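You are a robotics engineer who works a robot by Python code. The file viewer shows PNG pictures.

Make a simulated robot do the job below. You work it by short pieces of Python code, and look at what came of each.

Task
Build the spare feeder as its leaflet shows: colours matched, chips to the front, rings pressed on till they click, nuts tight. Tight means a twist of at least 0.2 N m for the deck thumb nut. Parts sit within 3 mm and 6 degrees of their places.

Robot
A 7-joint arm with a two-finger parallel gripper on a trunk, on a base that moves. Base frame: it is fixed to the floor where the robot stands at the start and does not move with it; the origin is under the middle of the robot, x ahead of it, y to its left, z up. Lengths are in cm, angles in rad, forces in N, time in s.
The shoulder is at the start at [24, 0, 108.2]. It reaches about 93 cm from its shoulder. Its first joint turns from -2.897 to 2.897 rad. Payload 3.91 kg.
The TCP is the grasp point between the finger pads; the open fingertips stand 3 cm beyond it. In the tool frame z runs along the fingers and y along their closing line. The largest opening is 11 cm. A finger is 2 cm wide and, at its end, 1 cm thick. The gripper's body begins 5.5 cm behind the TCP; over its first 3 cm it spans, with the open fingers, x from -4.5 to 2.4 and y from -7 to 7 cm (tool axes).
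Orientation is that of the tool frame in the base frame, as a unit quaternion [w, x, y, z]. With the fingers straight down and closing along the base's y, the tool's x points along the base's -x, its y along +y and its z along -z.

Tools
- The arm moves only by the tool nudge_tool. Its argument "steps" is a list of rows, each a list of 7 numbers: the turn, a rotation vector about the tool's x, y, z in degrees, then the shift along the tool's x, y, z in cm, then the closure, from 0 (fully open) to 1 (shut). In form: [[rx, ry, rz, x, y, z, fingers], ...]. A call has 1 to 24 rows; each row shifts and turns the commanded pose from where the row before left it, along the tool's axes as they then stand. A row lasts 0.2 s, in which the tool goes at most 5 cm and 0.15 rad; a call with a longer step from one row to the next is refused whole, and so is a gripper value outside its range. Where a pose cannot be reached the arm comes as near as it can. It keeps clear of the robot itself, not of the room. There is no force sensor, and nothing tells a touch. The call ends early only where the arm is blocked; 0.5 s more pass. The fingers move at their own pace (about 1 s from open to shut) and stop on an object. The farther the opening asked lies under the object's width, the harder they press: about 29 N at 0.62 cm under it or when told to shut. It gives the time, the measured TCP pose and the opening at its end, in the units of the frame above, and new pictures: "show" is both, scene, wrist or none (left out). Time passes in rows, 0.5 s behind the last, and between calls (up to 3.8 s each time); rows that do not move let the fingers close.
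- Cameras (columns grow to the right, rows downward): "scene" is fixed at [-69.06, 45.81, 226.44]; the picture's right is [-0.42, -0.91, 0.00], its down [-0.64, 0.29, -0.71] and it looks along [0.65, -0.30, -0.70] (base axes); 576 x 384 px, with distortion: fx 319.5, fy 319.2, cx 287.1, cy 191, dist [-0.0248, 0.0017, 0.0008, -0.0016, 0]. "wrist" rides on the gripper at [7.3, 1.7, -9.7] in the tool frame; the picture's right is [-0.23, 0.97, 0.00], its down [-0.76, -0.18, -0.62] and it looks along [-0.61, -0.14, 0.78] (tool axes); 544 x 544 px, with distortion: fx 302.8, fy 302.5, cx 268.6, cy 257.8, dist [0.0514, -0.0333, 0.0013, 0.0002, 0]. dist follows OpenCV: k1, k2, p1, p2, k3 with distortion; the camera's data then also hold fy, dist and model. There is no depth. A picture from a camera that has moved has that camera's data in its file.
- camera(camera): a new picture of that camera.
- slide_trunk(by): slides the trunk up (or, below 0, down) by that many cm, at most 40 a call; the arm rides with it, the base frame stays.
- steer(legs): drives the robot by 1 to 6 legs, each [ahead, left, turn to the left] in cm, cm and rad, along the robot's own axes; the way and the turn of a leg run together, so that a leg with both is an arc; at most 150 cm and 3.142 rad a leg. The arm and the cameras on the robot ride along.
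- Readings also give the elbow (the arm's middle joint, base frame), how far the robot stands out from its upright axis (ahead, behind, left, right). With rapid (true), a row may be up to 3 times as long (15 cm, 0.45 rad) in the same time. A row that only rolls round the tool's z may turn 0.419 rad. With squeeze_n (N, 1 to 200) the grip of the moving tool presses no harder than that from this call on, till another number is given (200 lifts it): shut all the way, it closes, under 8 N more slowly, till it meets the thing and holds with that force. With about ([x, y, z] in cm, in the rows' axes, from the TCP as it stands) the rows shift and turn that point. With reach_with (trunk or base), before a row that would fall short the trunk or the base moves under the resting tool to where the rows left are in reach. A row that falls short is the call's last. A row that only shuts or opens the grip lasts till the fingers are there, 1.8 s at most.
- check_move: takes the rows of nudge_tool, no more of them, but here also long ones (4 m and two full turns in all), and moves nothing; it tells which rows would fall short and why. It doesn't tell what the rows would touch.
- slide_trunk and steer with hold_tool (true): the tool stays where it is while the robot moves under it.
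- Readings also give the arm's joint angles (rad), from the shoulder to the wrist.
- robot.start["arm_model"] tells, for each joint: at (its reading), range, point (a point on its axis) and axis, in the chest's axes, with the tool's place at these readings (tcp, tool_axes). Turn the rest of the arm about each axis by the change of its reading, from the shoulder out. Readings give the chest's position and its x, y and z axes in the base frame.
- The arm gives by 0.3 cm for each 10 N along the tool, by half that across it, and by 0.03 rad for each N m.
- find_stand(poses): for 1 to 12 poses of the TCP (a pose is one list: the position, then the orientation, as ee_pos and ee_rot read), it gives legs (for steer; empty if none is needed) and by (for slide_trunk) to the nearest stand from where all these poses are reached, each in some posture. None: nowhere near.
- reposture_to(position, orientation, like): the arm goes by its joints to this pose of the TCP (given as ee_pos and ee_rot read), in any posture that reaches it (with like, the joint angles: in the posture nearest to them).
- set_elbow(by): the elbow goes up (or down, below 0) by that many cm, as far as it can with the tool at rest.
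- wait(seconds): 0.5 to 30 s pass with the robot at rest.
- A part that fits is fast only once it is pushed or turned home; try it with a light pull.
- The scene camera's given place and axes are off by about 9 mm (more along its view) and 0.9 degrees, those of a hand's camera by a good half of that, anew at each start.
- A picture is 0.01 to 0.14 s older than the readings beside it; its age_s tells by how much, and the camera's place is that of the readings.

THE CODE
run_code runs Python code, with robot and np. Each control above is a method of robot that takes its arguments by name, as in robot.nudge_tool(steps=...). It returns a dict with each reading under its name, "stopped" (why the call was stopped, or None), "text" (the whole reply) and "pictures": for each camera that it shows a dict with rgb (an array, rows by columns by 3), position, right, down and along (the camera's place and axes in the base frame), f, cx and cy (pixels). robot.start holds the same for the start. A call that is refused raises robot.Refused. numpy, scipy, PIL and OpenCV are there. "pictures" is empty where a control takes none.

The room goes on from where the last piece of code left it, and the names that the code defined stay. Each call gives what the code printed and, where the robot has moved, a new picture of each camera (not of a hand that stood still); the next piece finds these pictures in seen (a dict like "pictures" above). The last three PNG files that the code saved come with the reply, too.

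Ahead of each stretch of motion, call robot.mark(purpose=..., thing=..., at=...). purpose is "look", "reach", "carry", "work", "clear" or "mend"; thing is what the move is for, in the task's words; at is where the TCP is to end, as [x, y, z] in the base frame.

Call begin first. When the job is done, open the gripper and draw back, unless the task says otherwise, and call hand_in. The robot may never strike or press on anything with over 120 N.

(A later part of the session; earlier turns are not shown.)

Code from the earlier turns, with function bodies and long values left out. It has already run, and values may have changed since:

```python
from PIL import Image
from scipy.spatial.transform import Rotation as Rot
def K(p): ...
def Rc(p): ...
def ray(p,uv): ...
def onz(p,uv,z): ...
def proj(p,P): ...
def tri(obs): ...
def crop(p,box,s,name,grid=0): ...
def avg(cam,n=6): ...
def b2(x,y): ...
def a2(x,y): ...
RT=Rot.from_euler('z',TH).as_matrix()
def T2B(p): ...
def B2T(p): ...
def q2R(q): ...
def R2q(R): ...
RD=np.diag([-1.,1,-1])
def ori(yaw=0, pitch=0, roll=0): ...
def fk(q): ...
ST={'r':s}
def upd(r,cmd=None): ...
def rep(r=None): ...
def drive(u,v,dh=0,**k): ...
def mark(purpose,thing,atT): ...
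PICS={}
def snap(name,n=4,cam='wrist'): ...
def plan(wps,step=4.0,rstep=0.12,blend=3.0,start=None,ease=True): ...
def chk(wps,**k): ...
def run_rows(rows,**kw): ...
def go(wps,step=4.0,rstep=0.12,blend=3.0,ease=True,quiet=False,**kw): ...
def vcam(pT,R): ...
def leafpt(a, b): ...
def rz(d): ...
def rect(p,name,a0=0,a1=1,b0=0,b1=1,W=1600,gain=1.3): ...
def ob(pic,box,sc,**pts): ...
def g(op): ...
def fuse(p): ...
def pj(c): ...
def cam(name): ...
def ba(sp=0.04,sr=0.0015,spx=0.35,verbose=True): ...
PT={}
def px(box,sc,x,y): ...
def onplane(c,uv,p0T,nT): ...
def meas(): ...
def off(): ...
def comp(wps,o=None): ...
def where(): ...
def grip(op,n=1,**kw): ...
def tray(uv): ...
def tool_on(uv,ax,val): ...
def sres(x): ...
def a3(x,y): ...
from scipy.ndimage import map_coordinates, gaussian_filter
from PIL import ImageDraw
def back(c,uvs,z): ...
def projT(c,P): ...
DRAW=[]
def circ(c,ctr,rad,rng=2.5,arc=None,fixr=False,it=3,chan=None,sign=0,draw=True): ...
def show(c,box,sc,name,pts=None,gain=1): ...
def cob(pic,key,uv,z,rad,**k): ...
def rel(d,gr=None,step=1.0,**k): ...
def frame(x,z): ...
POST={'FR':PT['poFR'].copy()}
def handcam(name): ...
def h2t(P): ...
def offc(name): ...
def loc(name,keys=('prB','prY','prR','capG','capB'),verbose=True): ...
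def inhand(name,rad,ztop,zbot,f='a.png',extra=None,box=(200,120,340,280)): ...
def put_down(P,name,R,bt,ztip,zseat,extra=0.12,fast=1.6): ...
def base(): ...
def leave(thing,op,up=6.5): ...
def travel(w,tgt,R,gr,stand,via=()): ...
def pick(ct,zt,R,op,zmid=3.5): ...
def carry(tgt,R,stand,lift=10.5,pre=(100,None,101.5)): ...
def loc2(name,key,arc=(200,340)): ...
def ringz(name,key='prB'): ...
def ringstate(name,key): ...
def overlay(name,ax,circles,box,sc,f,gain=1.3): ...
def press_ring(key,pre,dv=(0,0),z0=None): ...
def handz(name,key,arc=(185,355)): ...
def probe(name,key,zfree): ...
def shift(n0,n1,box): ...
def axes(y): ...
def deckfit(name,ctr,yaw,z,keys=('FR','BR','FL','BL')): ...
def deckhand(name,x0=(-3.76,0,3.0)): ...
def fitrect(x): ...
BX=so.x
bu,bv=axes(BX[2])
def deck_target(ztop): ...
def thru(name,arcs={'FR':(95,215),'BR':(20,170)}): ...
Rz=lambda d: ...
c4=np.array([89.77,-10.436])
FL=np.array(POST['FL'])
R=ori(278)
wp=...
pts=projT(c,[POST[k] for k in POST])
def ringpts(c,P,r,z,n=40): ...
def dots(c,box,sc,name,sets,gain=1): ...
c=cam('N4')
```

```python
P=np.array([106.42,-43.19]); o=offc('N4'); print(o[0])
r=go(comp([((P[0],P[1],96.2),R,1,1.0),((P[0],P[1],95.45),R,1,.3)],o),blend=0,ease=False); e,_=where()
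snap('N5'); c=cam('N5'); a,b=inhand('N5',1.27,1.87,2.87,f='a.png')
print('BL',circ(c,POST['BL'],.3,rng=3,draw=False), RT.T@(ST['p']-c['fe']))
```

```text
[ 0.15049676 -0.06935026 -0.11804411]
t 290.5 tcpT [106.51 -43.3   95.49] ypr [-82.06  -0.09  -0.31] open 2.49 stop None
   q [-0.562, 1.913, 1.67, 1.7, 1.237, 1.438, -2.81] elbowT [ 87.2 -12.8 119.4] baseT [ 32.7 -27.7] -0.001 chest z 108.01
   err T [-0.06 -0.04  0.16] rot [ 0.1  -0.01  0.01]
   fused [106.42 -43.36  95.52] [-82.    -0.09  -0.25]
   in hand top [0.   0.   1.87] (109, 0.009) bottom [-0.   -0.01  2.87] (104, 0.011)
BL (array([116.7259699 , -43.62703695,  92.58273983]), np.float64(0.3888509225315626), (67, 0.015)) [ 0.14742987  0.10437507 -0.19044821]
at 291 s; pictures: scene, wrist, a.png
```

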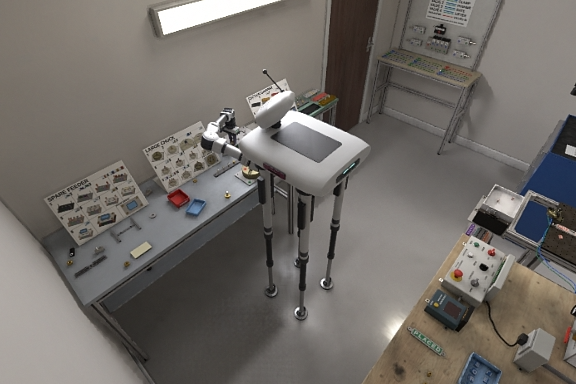

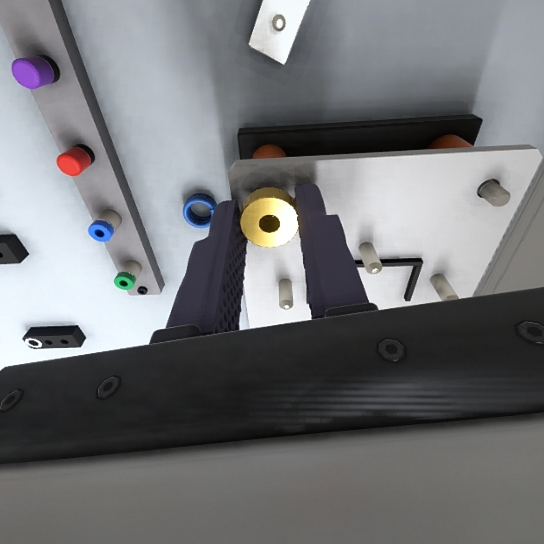

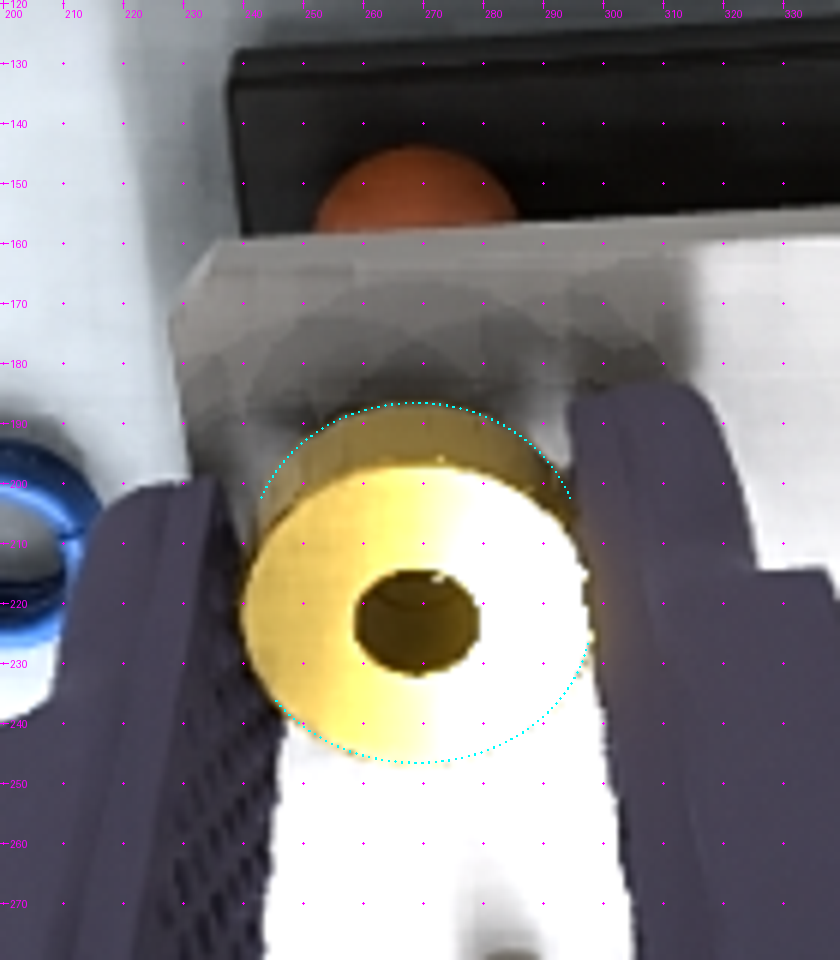

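```python
print({k:np.round(v,2) for k,v in PT.items()})
for n in ['N4','N5']:
    c=cam(n)
    for k,rad in [('capG',.69),('capB',.69)]:
        ct,r_,q=circ(c,PT[k],rad,rng=3); print(n,k,np.round(ct-PT[k],3),round(r_,3),q)
    DRAW.clear()
c=cam('N5'); P_=POST['BL']; uv=projT(c,P_)[0].astype(int)
dots(c,(uv[0]-35,uv[1]-30,uv[0]+15,uv[1]+20),16,'b.png',[(ringpts(c,P_,.4,91.38),(0,255,255)),(ringpts(c,P_,.4,92.48),(255,0,0)),(ringpts(c,P_,.3,92.58),(255,255,0))])
crop(dict(rgb=255*(c['rgb']/255)**.5),(250,205,290,240),20,'a.png',10)
```

```text
{'ring1': array([88.22, 45.22, 86.17]), 'wash': array([97.07, 29.4 , 85.67]), 'yel': array([107.33,  21.11,  87.54]), 'dFR': array([93.91, 36.22, 86.59]), 'm1': array([96.32, 43.35, 86.79]), 'm2': array([96.44, 47.36, 86.82]), 'm3': array([102.48,  47.17,  86.81]), 'm4': array([102.5 ,  50.19,  86.86]), 'm5': array([96.53, 50.4 , 86.85]), 'gR': array([90.83, 62.17, 89.07]), 'gL': array([91.  , 67.76, 89.11]), 'jp1': array([96.44, 60.96, 87.96]), 'jp2': array([96.6 , 62.53, 89.22]), 'rkFR': array([89.75, 61.26, 85.26]), 'rkBR': array([92.1 , 61.16, 85.17]), 'pL': array([91.34, 76.64, 89.03]), 'sp1': array([84.23, 69.47, 89.38]), 'bk1': array([108.51,  71.79,  85.9 ]), 'bk2': array([106.94,  72.4 ,  85.95]), 'leafBL': array([108.39,  67.94,  85.36]), 'dFL': array([94.51, 54.62, 86.63]), 'dBL': array([104.91,  54.29,  86.65]), 'red': array([81.23, 63.9 , 87.54]), 'blue': array([83.55, 75.52, 87.69]), 'ps3': array([106.77, -52.89,  87.66]), 'ps4': array([107.8 , -52.89,  87.54]), 'gs1': array([107.83, -52.09,  87.55]), 'gs2': array([106.84, -52.06,  87.52]), 'pinB': array([113.18, -57.5 ,  89.99]), 'pinY': array([113.53, -52.63,  89.68]), 'pinR': array([113.61, -47.78,  89.76]), 'poBL': array([117.08, -43.38,  92.01]), 'bBL': array([120.33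, -40.09,  83.71]), 'prY': array([113.3 , -52.7 ,  86.48]), 'prR': array([113.5 , -47.86,  86.42]), 'capG': array([ 94.84, -50.96,  88.22]), 'capB': array([ 94.99, -46.45,  88.22]), 'prB': array([113.12, -57.48,  86.47]), 'poFR': array([105.78, -61.64,  92.58]), 'sp4': array([ 91.79, -61.18,  89.35]), 'l3BL': array([104.  , -69.58,  85.4 ]), 'gcorner': array([ 96.03, -67.87,  84.65]), 'ring2': array([83.06, 37.2 , 86.14]), 'sp3': array([82.88, 28.33, 89.28]), 'nutA': array([77.69, 56.54, 86.39]), 'l1BR': array([107.  ,  25.89,  85.27]), 'l2BL': array([105.93,  12.95,  85.57]), 'nutB': array([100.85,  75.75,  86.43]), 'qR': array([99.36, 39.32, 88.15]), 'qFR': array([94.84, 41.91, 88.35]), 'qBR': array([103.85,  41.61,  88.25]), 'qBL': array([104.  ,  48.63,  88.32]), 'qFL': array([95.05, 48.92, 88.36]), 'qL': array([99.6 , 51.22, 88.35])}
N4 capG [-0.002  0.088  0.   ] 0.679 (100, 0.009)
N4 capB [-0.005  0.072  0.   ] 0.687 (106, 0.009)
N5 capG [-0.092 -0.098  0.   ] 0.685 (103, 0.009)
N5 capB [-0.089 -0.087  0.   ] 0.693 (99, 0.008)
at 291 s; pictures: b.png, a.png
```

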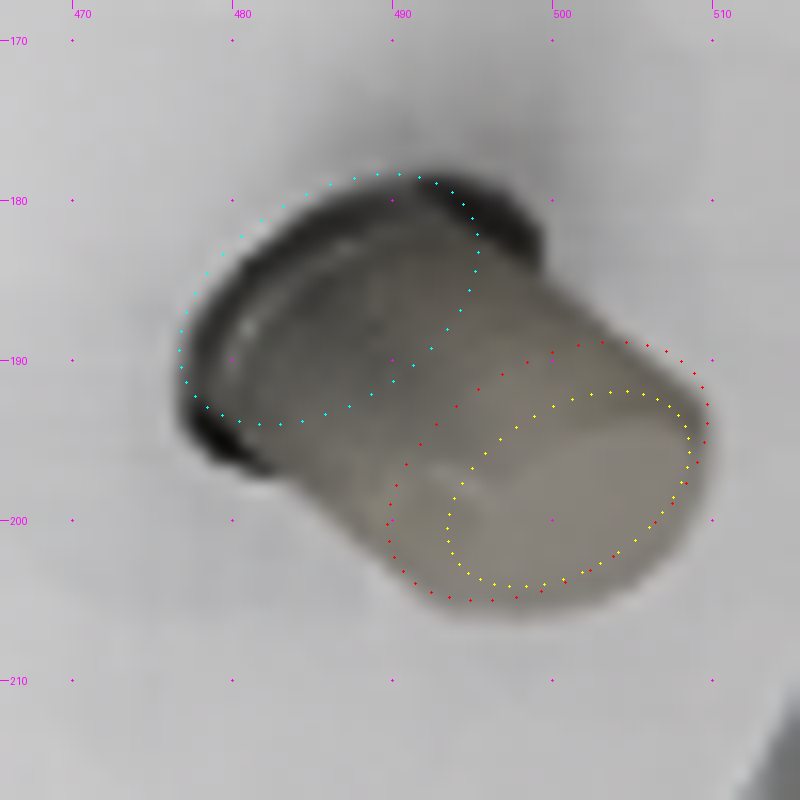

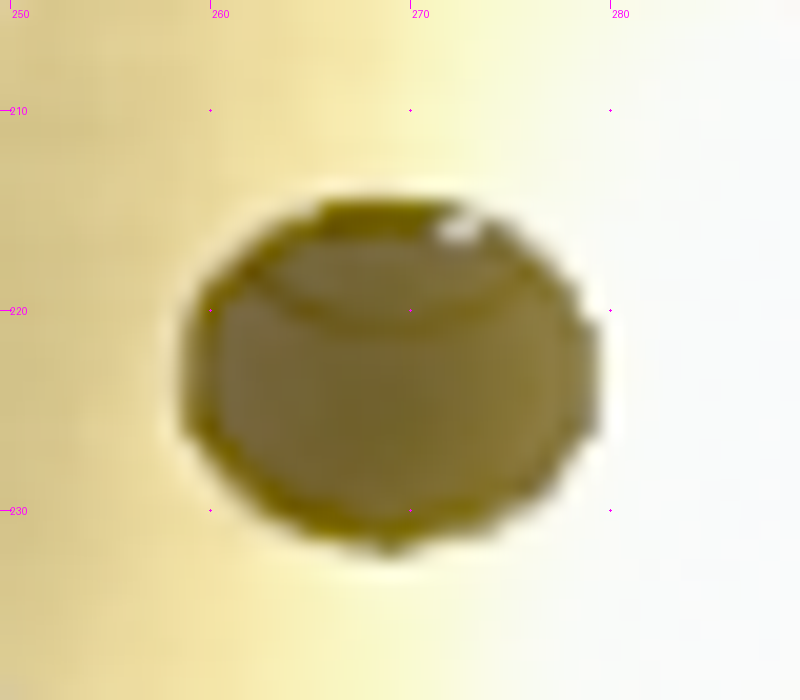

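```python
def relpose(n0,n1,planes=None,verbose=True):
    """camera translation (table frame) between two pictures of like orientation, from tracked corners on the deck/bench"""
    c0=cam(n0); c1=cam(n1); out=[]
    for k,rad in [('capG',.69),('capB',.69)]:
        out.append([circ(c,PT[k],rad,rng=3,draw=False)[0] for c in (c0,c1)])
    return out
mark('work','deck thumb nut',(FL[0],FL[1],94.65))
r=rel((0,0,-.35),step=.2,ease=False); where(); snap('N6')
for n in ['N5','N6']:
    c=cam(n); print(n,np.round(B2T(c['fe']),2))
print('deck edge',shift('N5','N6',(330,120,540,260)),'caps',shift('N5','N6',(10,40,150,300)),'nut',shift('N5','N6',(245,190,292,245)))
# what 0.1 cm of descent would give
c=cam('N5'); 
for P_ in [POST['BL'],PT['capB']]: print(projT(c,P_+[0,0,.1])-projT(c,P_))
```

```text
t 291.3 tcpT [106.45 -43.23  95.19] ypr [-82.06  -0.09  -0.31] open 2.49 stop None
   q [-0.56, 1.909, 1.676, 1.702, 1.241, 1.435, -2.812] elbowT [ 87.4 -12.9 119.7] baseT [ 32.7 -27.7] -0.001 chest z 108.02
   err T [-0.12  0.02  0.21] rot [ 0.1  -0.01  0.01]
   fused [106.32 -43.27  95.21] [-82.01  -0.09  -0.31]
N5 [106.42 -43.36  95.52]
N6 [106.32 -43.27  95.21]
deck edge [3.33 2.63] caps [-1.33  2.3 ] nut [-0.01 -0.08]
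[[1.34375532 1.05902943]]
[[-0.67613328  0.84608034]]
at 291 s; pictures: scene, wrist
```

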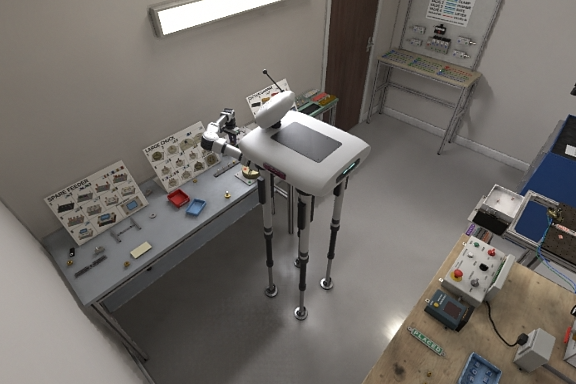

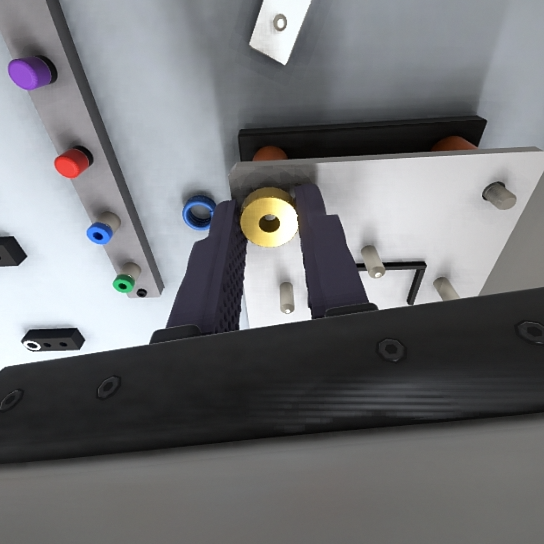

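```python
def rollrows(deg,gr,mx=21.5):
    """pure roll; deg>0 = clockwise from above (tightening)"""
    n=int(np.ceil(abs(deg)/mx))
    if n>=3:
        w=np.r_[.5,np.ones(n-1),.5]; w=w/w.sum()*deg
    else: w=np.ones(n)*deg/n
    return [[0,0,float(a),0,0,0,gr] for a in w]
def stat():
    r=ST['r']; e,R_=meas(); d=RT.T@(e-ST['p']); rv=np.degrees(Rot.from_matrix(R_@ST['R'].T).as_rotvec()@RT)
    y=Rot.from_matrix(RT.T@ST['R']@RD).as_euler('ZYX',degrees=True)[0]
    print('t',r['clock'],'yaw cmd %.1f'%y,'tcp',np.round(B2T(e),2),'dev',np.round(d,2),'rot',np.round(rv,2),'open',r['opening'],'q7',r['joint angles'][6],r['stopped'])
rows=[[0,0,0,0,0,.12,1]]+rollrows(160,1)
print(robot.check_move(steps=[[0,0,0,0,0,.12,1]]+rollrows(318,1))['text'])
r=run_rows(rows); stat(); snap('N7'); a,b=inhand('N7',1.27,1.87,2.87,f='a.png')
```

```text
every row is in reach
t 293.9 yaw cmd 117.9 tcp [106.4  -43.22  95.08] dev [-0.17  0.04  0.22] rot [ 0.07 -0.16 -0.34] open 2.49 q7 -0.059 None
   in hand top [-0.01  0.    1.87] (116, 0.008) bottom [-0.01 -0.    2.87] (106, 0.008)
at 294 s; pictures: scene, wrist, a.png
```

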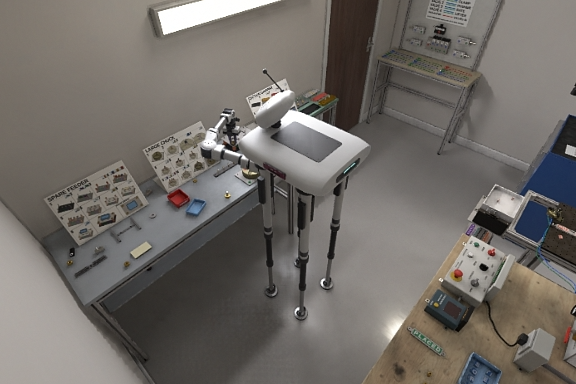

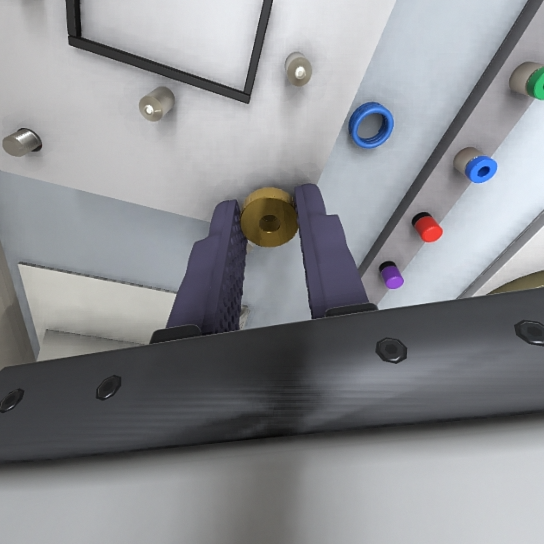

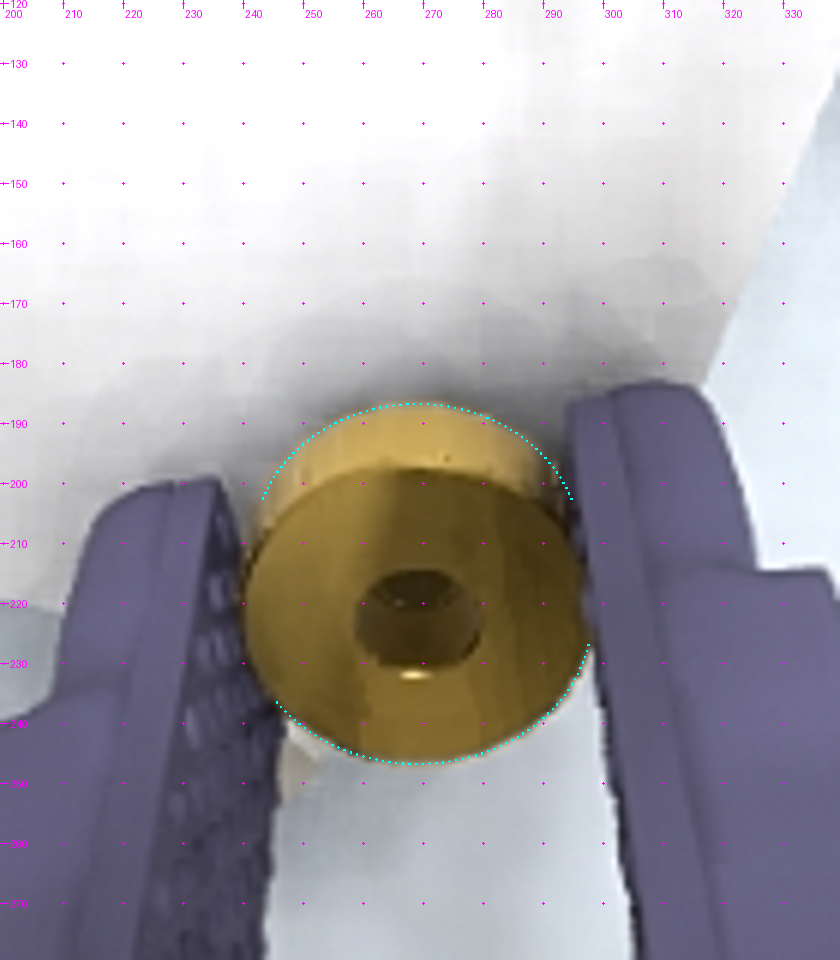

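```python
print(BX,bu,bv)
crop(PICS['N7'],(0,0,420,240),3,'a.png',20); crop(PICS['N6'],(200,100,544,340),3.5,'b.png',20)
```

```text
[111.27175948 -52.62761762  -1.89429492] [ 0.99945351 -0.03305566  0.        ] [0.03305566 0.99945351 0.        ]
at 294 s; pictures: a.png, b.png
```

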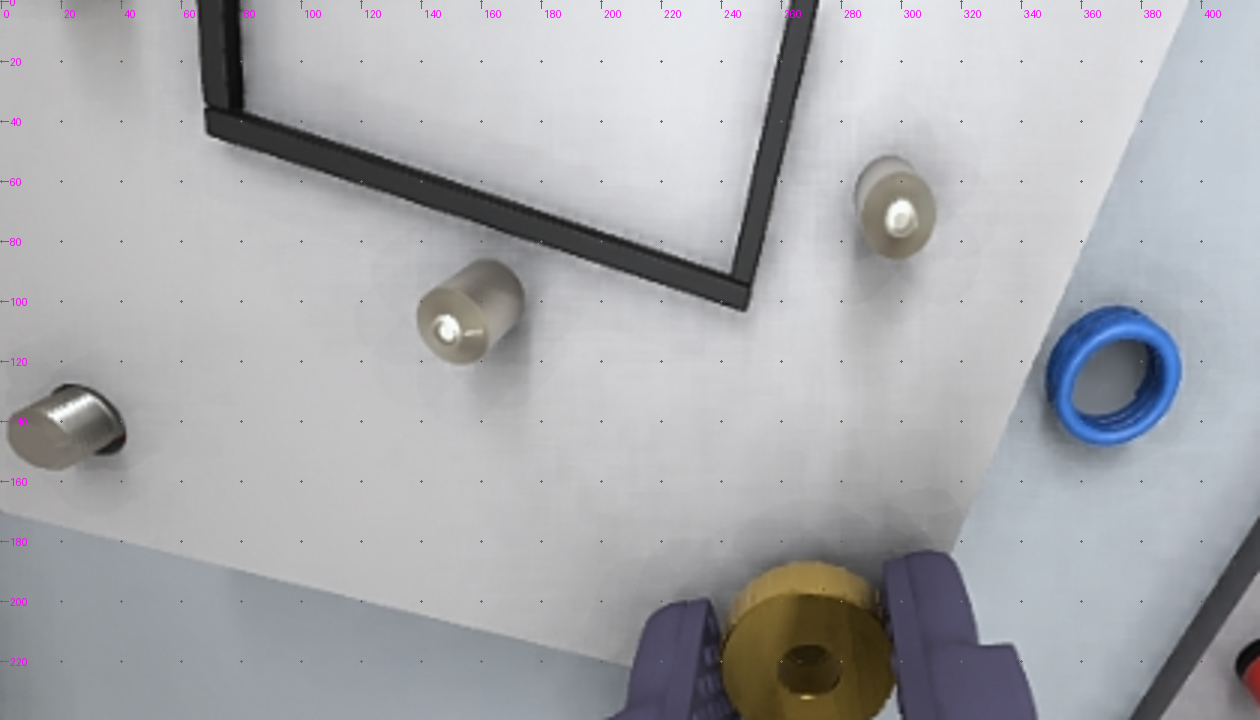

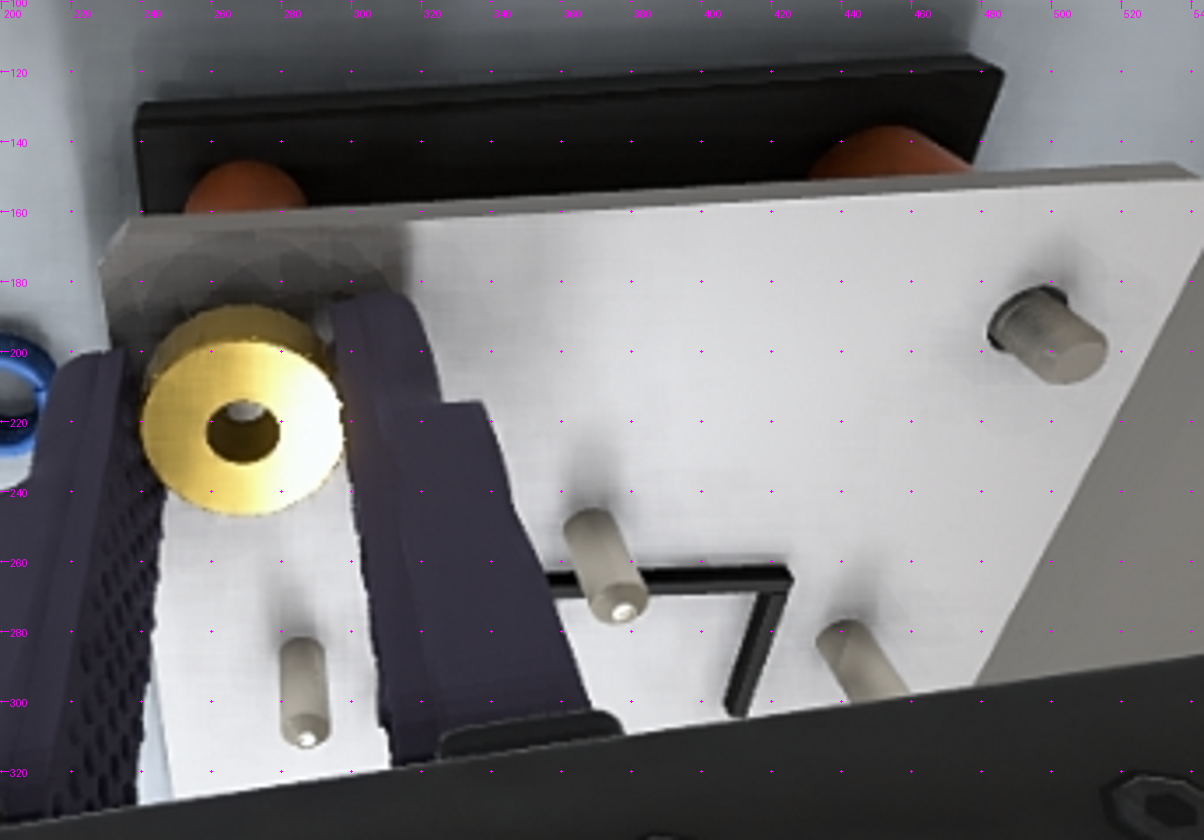

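```python
def depth(name,f='a.png',zt=1.87):
    h=handcam(name); a,ra,qa=circ(h,[0,0,-zt],1.27,rng=4,arc=(-70,70),fixr=True,draw=False)
    S=[]
    for d,col in [(0.2,(255,0,0)),(0.4,(0,255,0)),(0.6,(0,255,255)),(0.8,(255,255,0))]:
        S.append((ringpts(h,a,.3,-zt-d,60),col))
    im=dict(h); im['rgb']=255*(h['rgb']/255)**.6
    dots(im,(250,205,290,240),20,f,S)
rows=[[0,0,0,0,0,.08,1]]+rollrows(158,1)
r=run_rows(rows); stat(); snap('N8'); a,b=inhand('N8',1.27,1.87,2.87,f='a.png')
depth('N6','a.png'); depth('N7','b.png'); depth('N8','c.png')
W=Image.new('RGB',(1500,438))
for i,f in enumerate('abc'): W.paste(Image.open(f+'.png').resize((500,438)),(500*i,0))
W.save('a.png')
```

```text
t 296.2 yaw cmd -40.1 tcp [106.46 -43.31  95.02] dev [-0.11 -0.05  0.23] rot [ 0.15 -0.25 -0.37] open 2.49 q7 2.688 None
   in hand top [-0.02  0.03  1.87] (103, 0.011) bottom [-0.01 -0.01  2.87] (113, 0.007)
at 296 s; pictures: scene, wrist, b.png, c.png, a.png
```

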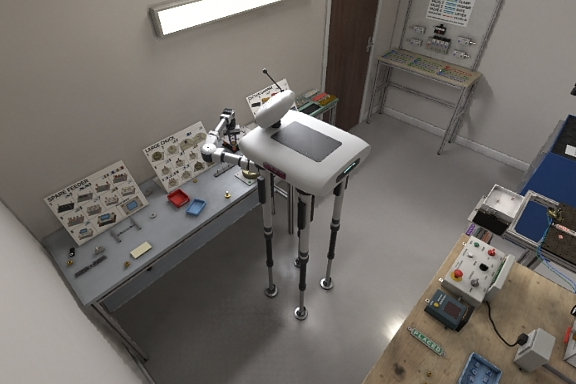

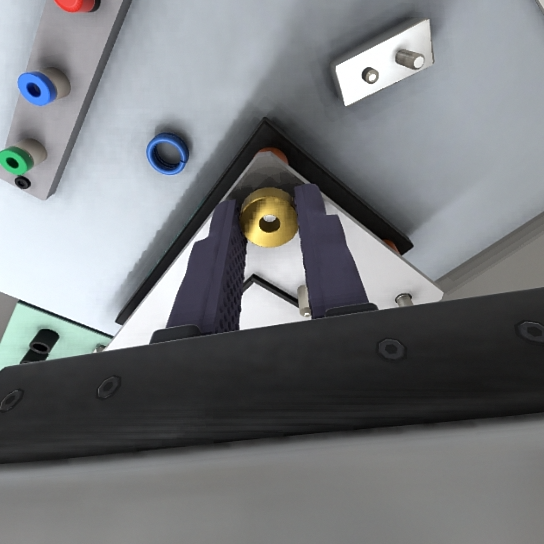

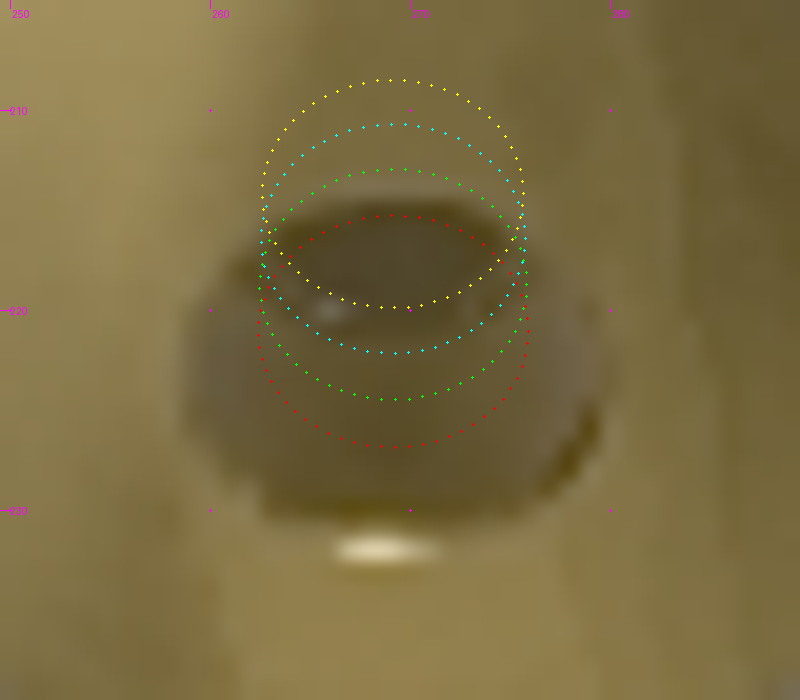

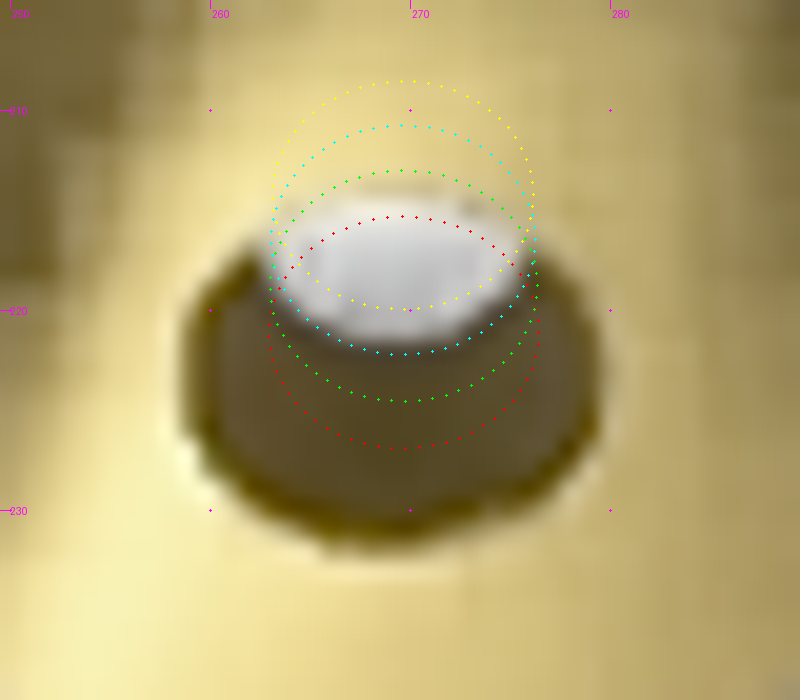

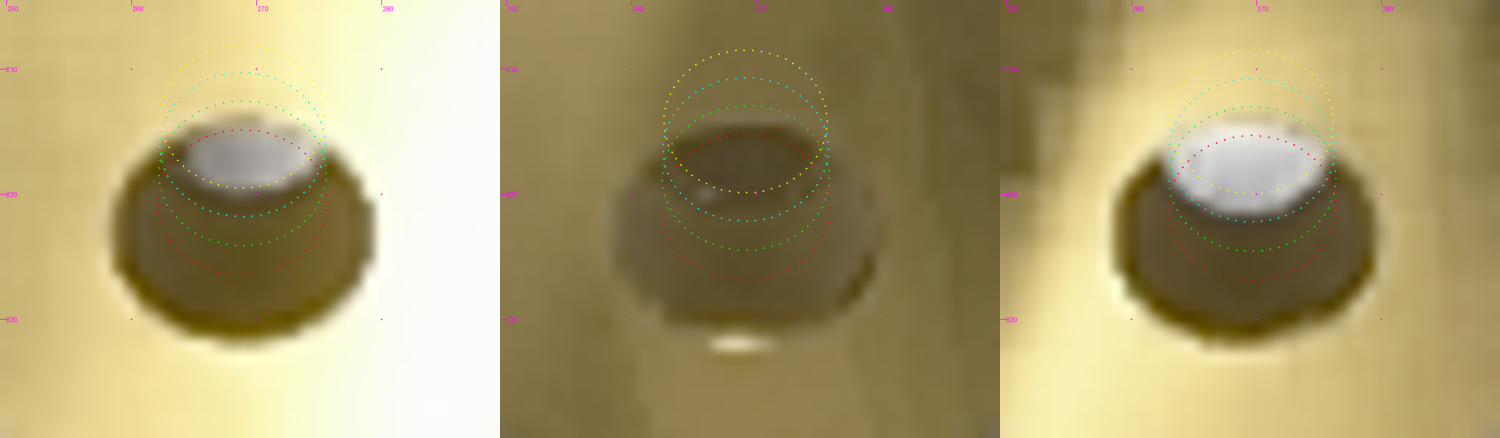

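```python
GO=g(3.7)
r=run_rows([[0,0,0,0,0,0,GO]]+rollrows(-318,GO)); stat(); snap('N9')
def nutfit(name,z0=1.87):
    """nut's top in the tool frame, height from its apparent size"""
    h=handcam(name); z=z0
    for i in range(3):
        a,ra,qa=circ(h,[0,0,-z] if i==0 else np.r_[a[:2],-z],1.27,rng=4,draw=False)
        hz=h['position'][2]; 
        k=1.27/ra; a=h['position']@RT+(a-h['position']@RT)*k; z=-a[2]
    print('   nut top (tool)',h2t(a).round(3),round(ra,3),qa); return h2t(a)
for n in ['N2','N9']: nutfit(n)
print('deck edge',shift('N6','N9',(330,120,540,260)),'caps',shift('N6','N9',(10,40,150,300)),'nut',shift('N6','N9',(245,190,292,245)))
depth('N9','a.png')
```

```text
t 300.5 yaw cmd -82.1 tcp [106.58 -43.38  95.03] dev [ 0.01 -0.12  0.25] rot [-0.15 -0.29  0.21] open 3.7 q7 -2.82 None
   nut top (tool) [ 0.004 -0.032  1.878] 1.27 (120, 0.006)
   nut top (tool) [ 0.014 -0.094  1.762] 1.27 (101, 0.007)
deck edge [0.69 1.77] caps [-3.94  1.54] nut [-1.96  1.69]
at 300 s; pictures: scene, wrist, a.png
```

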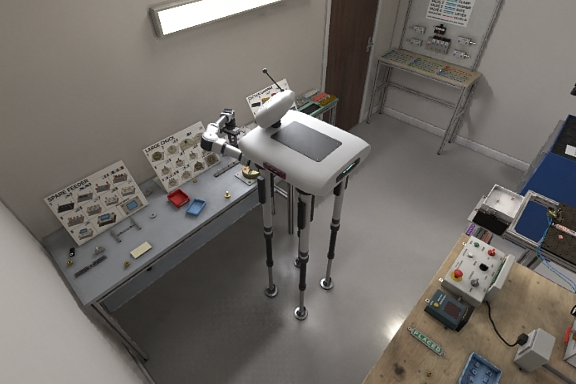

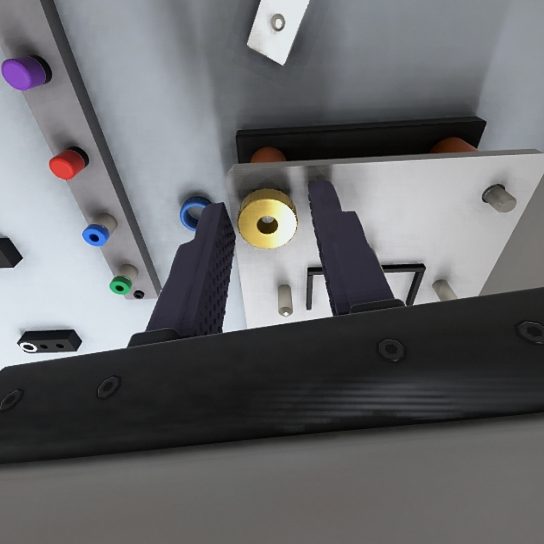

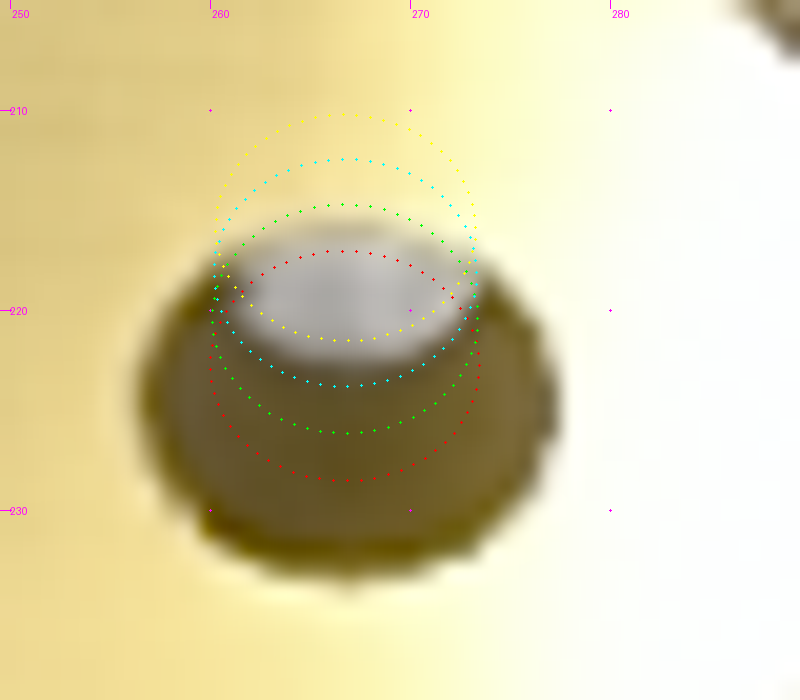

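```python
def stroke(deg,dx=0,dy=0,dz=0,back=True,pic=None):
    rows=([[0,0,0,dx,dy,dz,GO]] if (dx or dy or dz) else [])+[[0,0,0,0,0,0,1]]+rollrows(deg,1)
    r=run_rows(rows); stat()
    if r['stopped']: raise RuntimeError('stopped')
    if pic: snap(pic+'e',2)
    if back:
        r=run_rows([[0,0,0,0,0,0,GO]]+rollrows(-deg,GO))
        if r['stopped']: raise RuntimeError('stopped')
        if pic: snap(pic); return nutfit(pic)
t=stroke(320,0,-.09,0,pic='N10'); stat()
print('deck edge',shift('N9','N10',(330,120,540,260)),'caps',shift('N9','N10',(10,40,150,300)),'nut',shift('N9','N10',(245,190,292,245)))
depth('N10','a.png')
```

```text
t 304.8 yaw cmd -42.1 tcp [106.4  -43.38  94.88] dev [-0.08 -0.1   0.1 ] rot [-0.03 -0.22 -0.12] open 2.47 q7 2.717 None
   nut top (tool) [0.015 0.024 1.809] 1.27 (104, 0.007)
t 309.8 yaw cmd -82.1 tcp [106.47 -43.43  94.88] dev [-0.01 -0.16  0.1 ] rot [-0.07 -0.19 -0.01] open 3.67 q7 -2.82 None
deck edge [ 2.86 -0.44] caps [1.66 0.88] nut [ 2.62 -0.89]
at 310 s; pictures: scene, wrist, a.png
```

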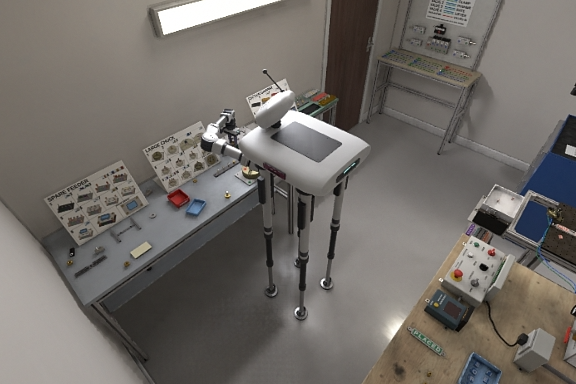

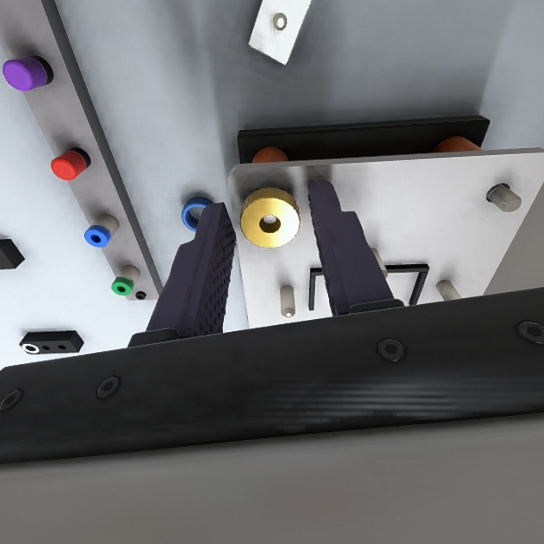

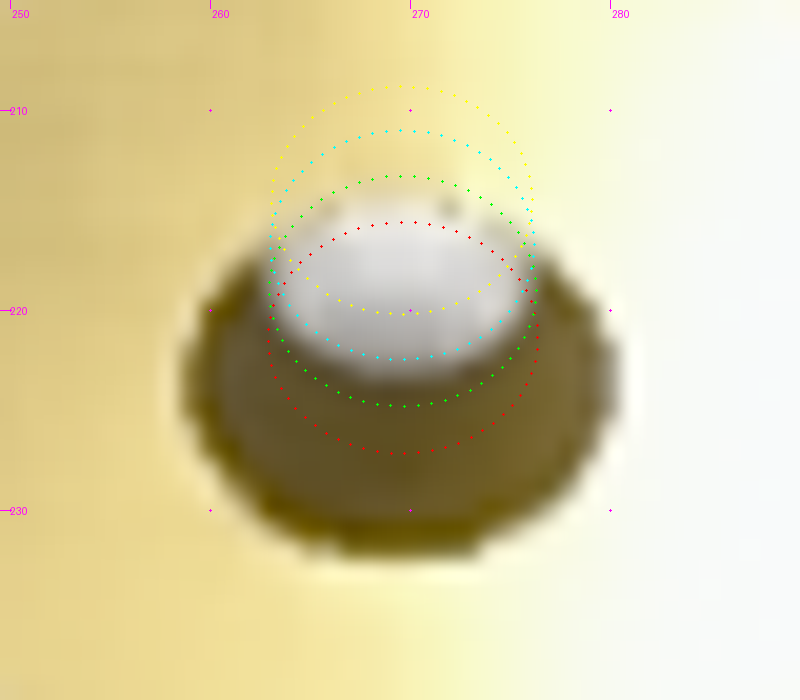

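```python
def bore(name,zt=None,verbose=True):
    """how far the post's tip lies under the nut's top, from the wrist picture"""
    h=handcam(name); z=zt or 1.85
    a,ra,qa=circ(h,[0,0,-z],1.27,rng=4,arc=(-70,70),fixr=True,draw=False)
    ds=np.linspace(0,1.1,111); U=np.radians(np.linspace(-25,25,11))+np.arctan2(*(a-h['position']@RT)[[1,0]])
    img=gaussian_filter(h['rgb'][...,2].astype(float),.4); v=[]
    for d in ds:
        uv=projT(h,np.c_[a[0]+.3*np.cos(U),a[1]+.3*np.sin(U),0*U-z-d]); v.append(map_coordinates(img,[uv[:,1],uv[:,0]],order=3).mean())
    v=np.array(v); gr=v[6:]-v[:-6]; j=gr.argmax(); d=ds[3:-3][j]
    if verbose: print('   bore',name,round(d,3),'contrast',round(gr[j],1))
    return d
for n in ['N6','N7','N8','N9','N10']: bore(n)
t=stroke(320,0,0,.14,pic='N11'); stat(); bore('N11e'); bore('N11'); depth('N11','a.png')
```

```text
bore N6 0.77 contrast 48.4
   bore N7 0.72 contrast 1.5
   bore N8 0.66 contrast 61.1
   bore N9 0.71 contrast 43.5
   bore N10 0.55 contrast 41.5
t 314.2 yaw cmd -42.1 tcp [106.44 -43.27  94.64] dev [-0.03  0.   -0.  ] rot [ 0.15 -0.09 -0.13] open 2.45 q7 2.717 None
   nut top (tool) [ 0.049 -0.03   1.81 ] 1.27 (107, 0.007)
t 318.3 yaw cmd -82.1 tcp [106.32 -43.39  94.81] dev [-0.16 -0.12  0.16] rot [-0.05 -0.3  -0.08] open 3.75 q7 -2.822 None
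   bore N11e 0.48 contrast 89.1
   bore N11 0.45 contrast 73.9
at 318 s; pictures: scene, wrist, a.png
```

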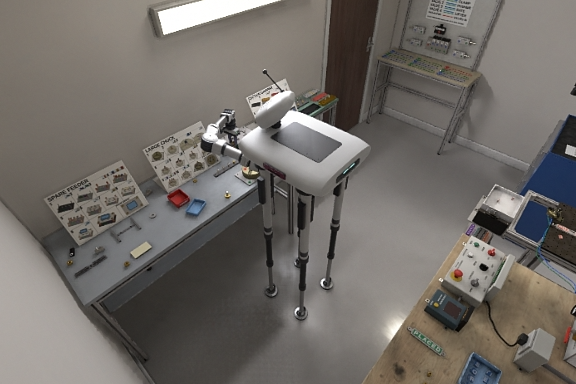

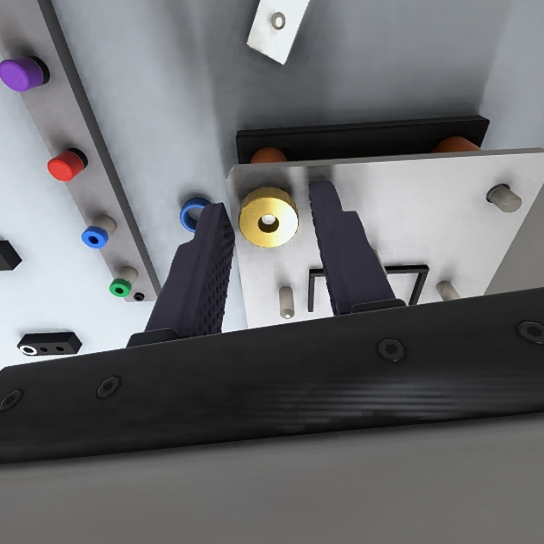

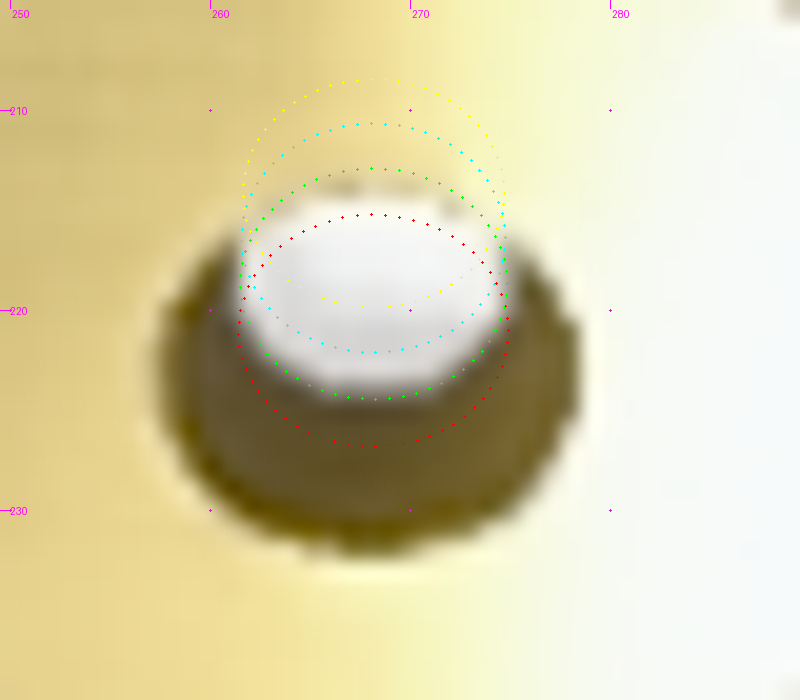

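```python
t=stroke(320,0,0,.09,pic='N12'); stat(); bore('N12e'); bore('N12'); depth('N12','a.png')
```

```text
t 323.2 yaw cmd -42.1 tcp [106.45 -43.41  94.6 ] dev [-0.03 -0.13  0.05] rot [ 0.13 -0.17  0.04] open 2.49 q7 2.717 None
   nut top (tool) [-1.200e-02 -1.000e-03  1.821e+00] 1.27 (106, 0.007)
t 328.1 yaw cmd -82.1 tcp [106.39 -43.36  94.64] dev [-0.09 -0.09  0.09] rot [-0.12 -0.08 -0.09] open 3.7 q7 -2.803 None
   bore N12e 0.36 contrast 106.4
   bore N12 0.32 contrast 102.5
at 328 s; pictures: scene, wrist, a.png
```

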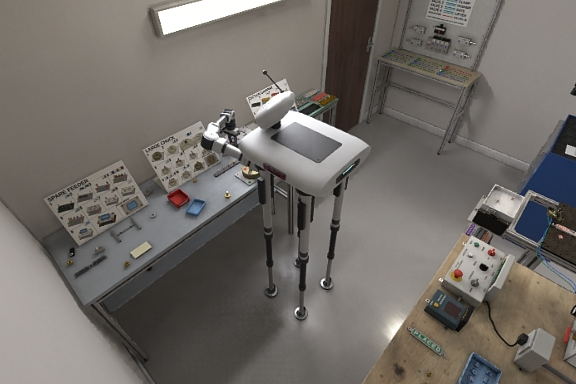

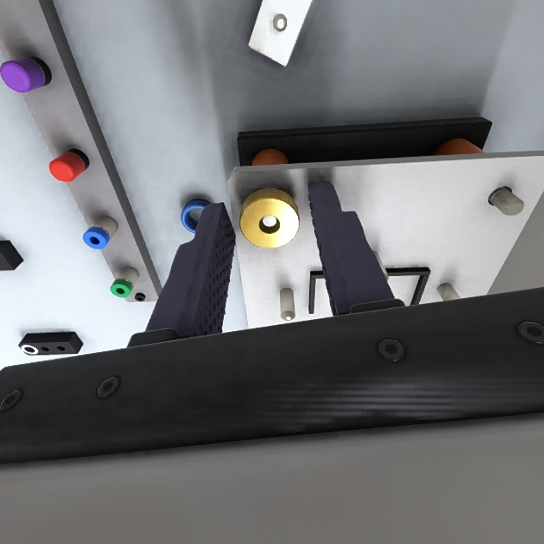

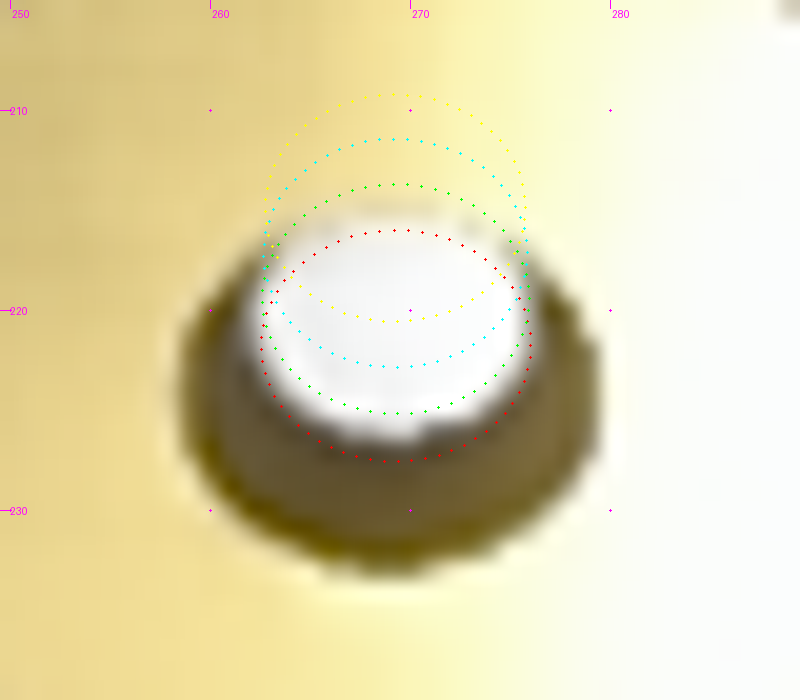

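```python
r=run_rows([[0,0,0,0,0,0,1]]+rollrows(200,1)); stat(); snap('N13'); bore('N13')
print(ST['r']['text'])
```

```text
t 331.5 yaw cmd 77.9 tcp [106.44 -43.23  94.66] dev [-0.04  0.04  0.11] rot [ 0.21 -0.16  0.25] open 2.47 q7 0.625 None
   bore N13 0.26 contrast 8.7
clock: 331.5
ee_pos: [114.84, 3.97, 94.68]
ee_rot: [0.001, 0.779, -0.628, -0.002]
opening: 2.47
joint angles: [-0.565, 1.707, 1.506, 1.707, 1.424, 1.62, 0.625]
elbow: [86.04, 25.67, 112.73]
joints allow a turn about the tool's z of: [2.269, -3.665]
trunk travel left (down, up): [-59.1, 9.1]
robot x, y, heading: [41.12, -11.99, 0.419]
stands out: [79.8, 34.0, 34.0, 34.0]
chest position: [53.93, -6.43, 107.75]
chest axes: [[0.9141, 0.4055, 0.0001], [-0.4055, 0.9141, 0.0], [-0.0001, 0.0, 1.0]]
at 332 s; pictures: scene, wrist
```

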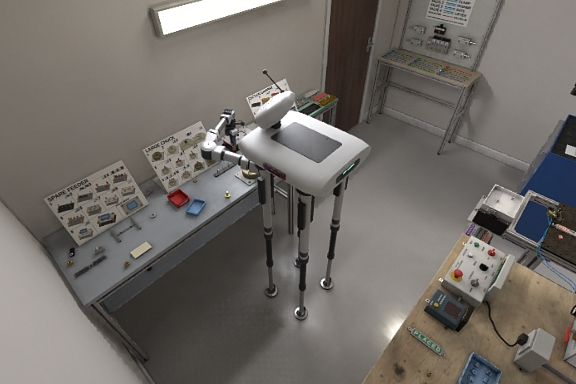

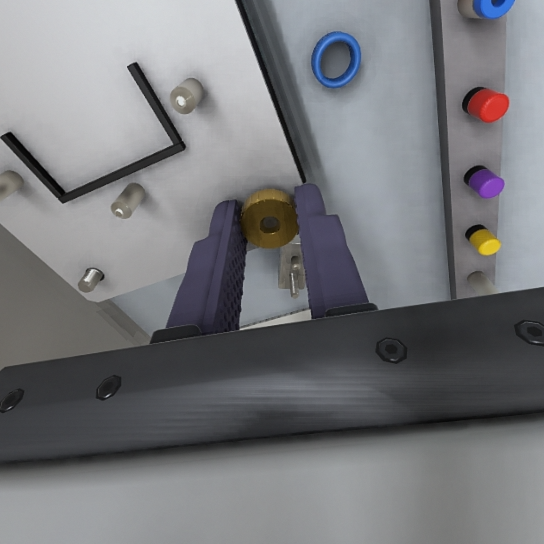

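```python
r=run_rows(rollrows(120,1)); stat(); snap('N14'); bore('N14'); print(ST['r']['joint angles'],B2T(ST['r']['elbow']))
for n,f in [('N12e','a.png'),('N14','b.png')]: crop(PICS[n],(225,170,315,260),8,f)
```

```text
t 333.3 yaw cmd -42.1 tcp [106.43 -43.31  94.68] dev [-0.05 -0.04  0.13] rot [ 0.25 -0.05  0.33] open 2.47 q7 2.712 None
   bore N14 0.26 contrast 102.2
[-0.557, 1.646, 1.442, 1.702, 1.473, 1.693, 2.712] [ 89.00616946 -12.13813408 110.35      ]
at 333 s; pictures: scene, wrist, a.png, b.png
```

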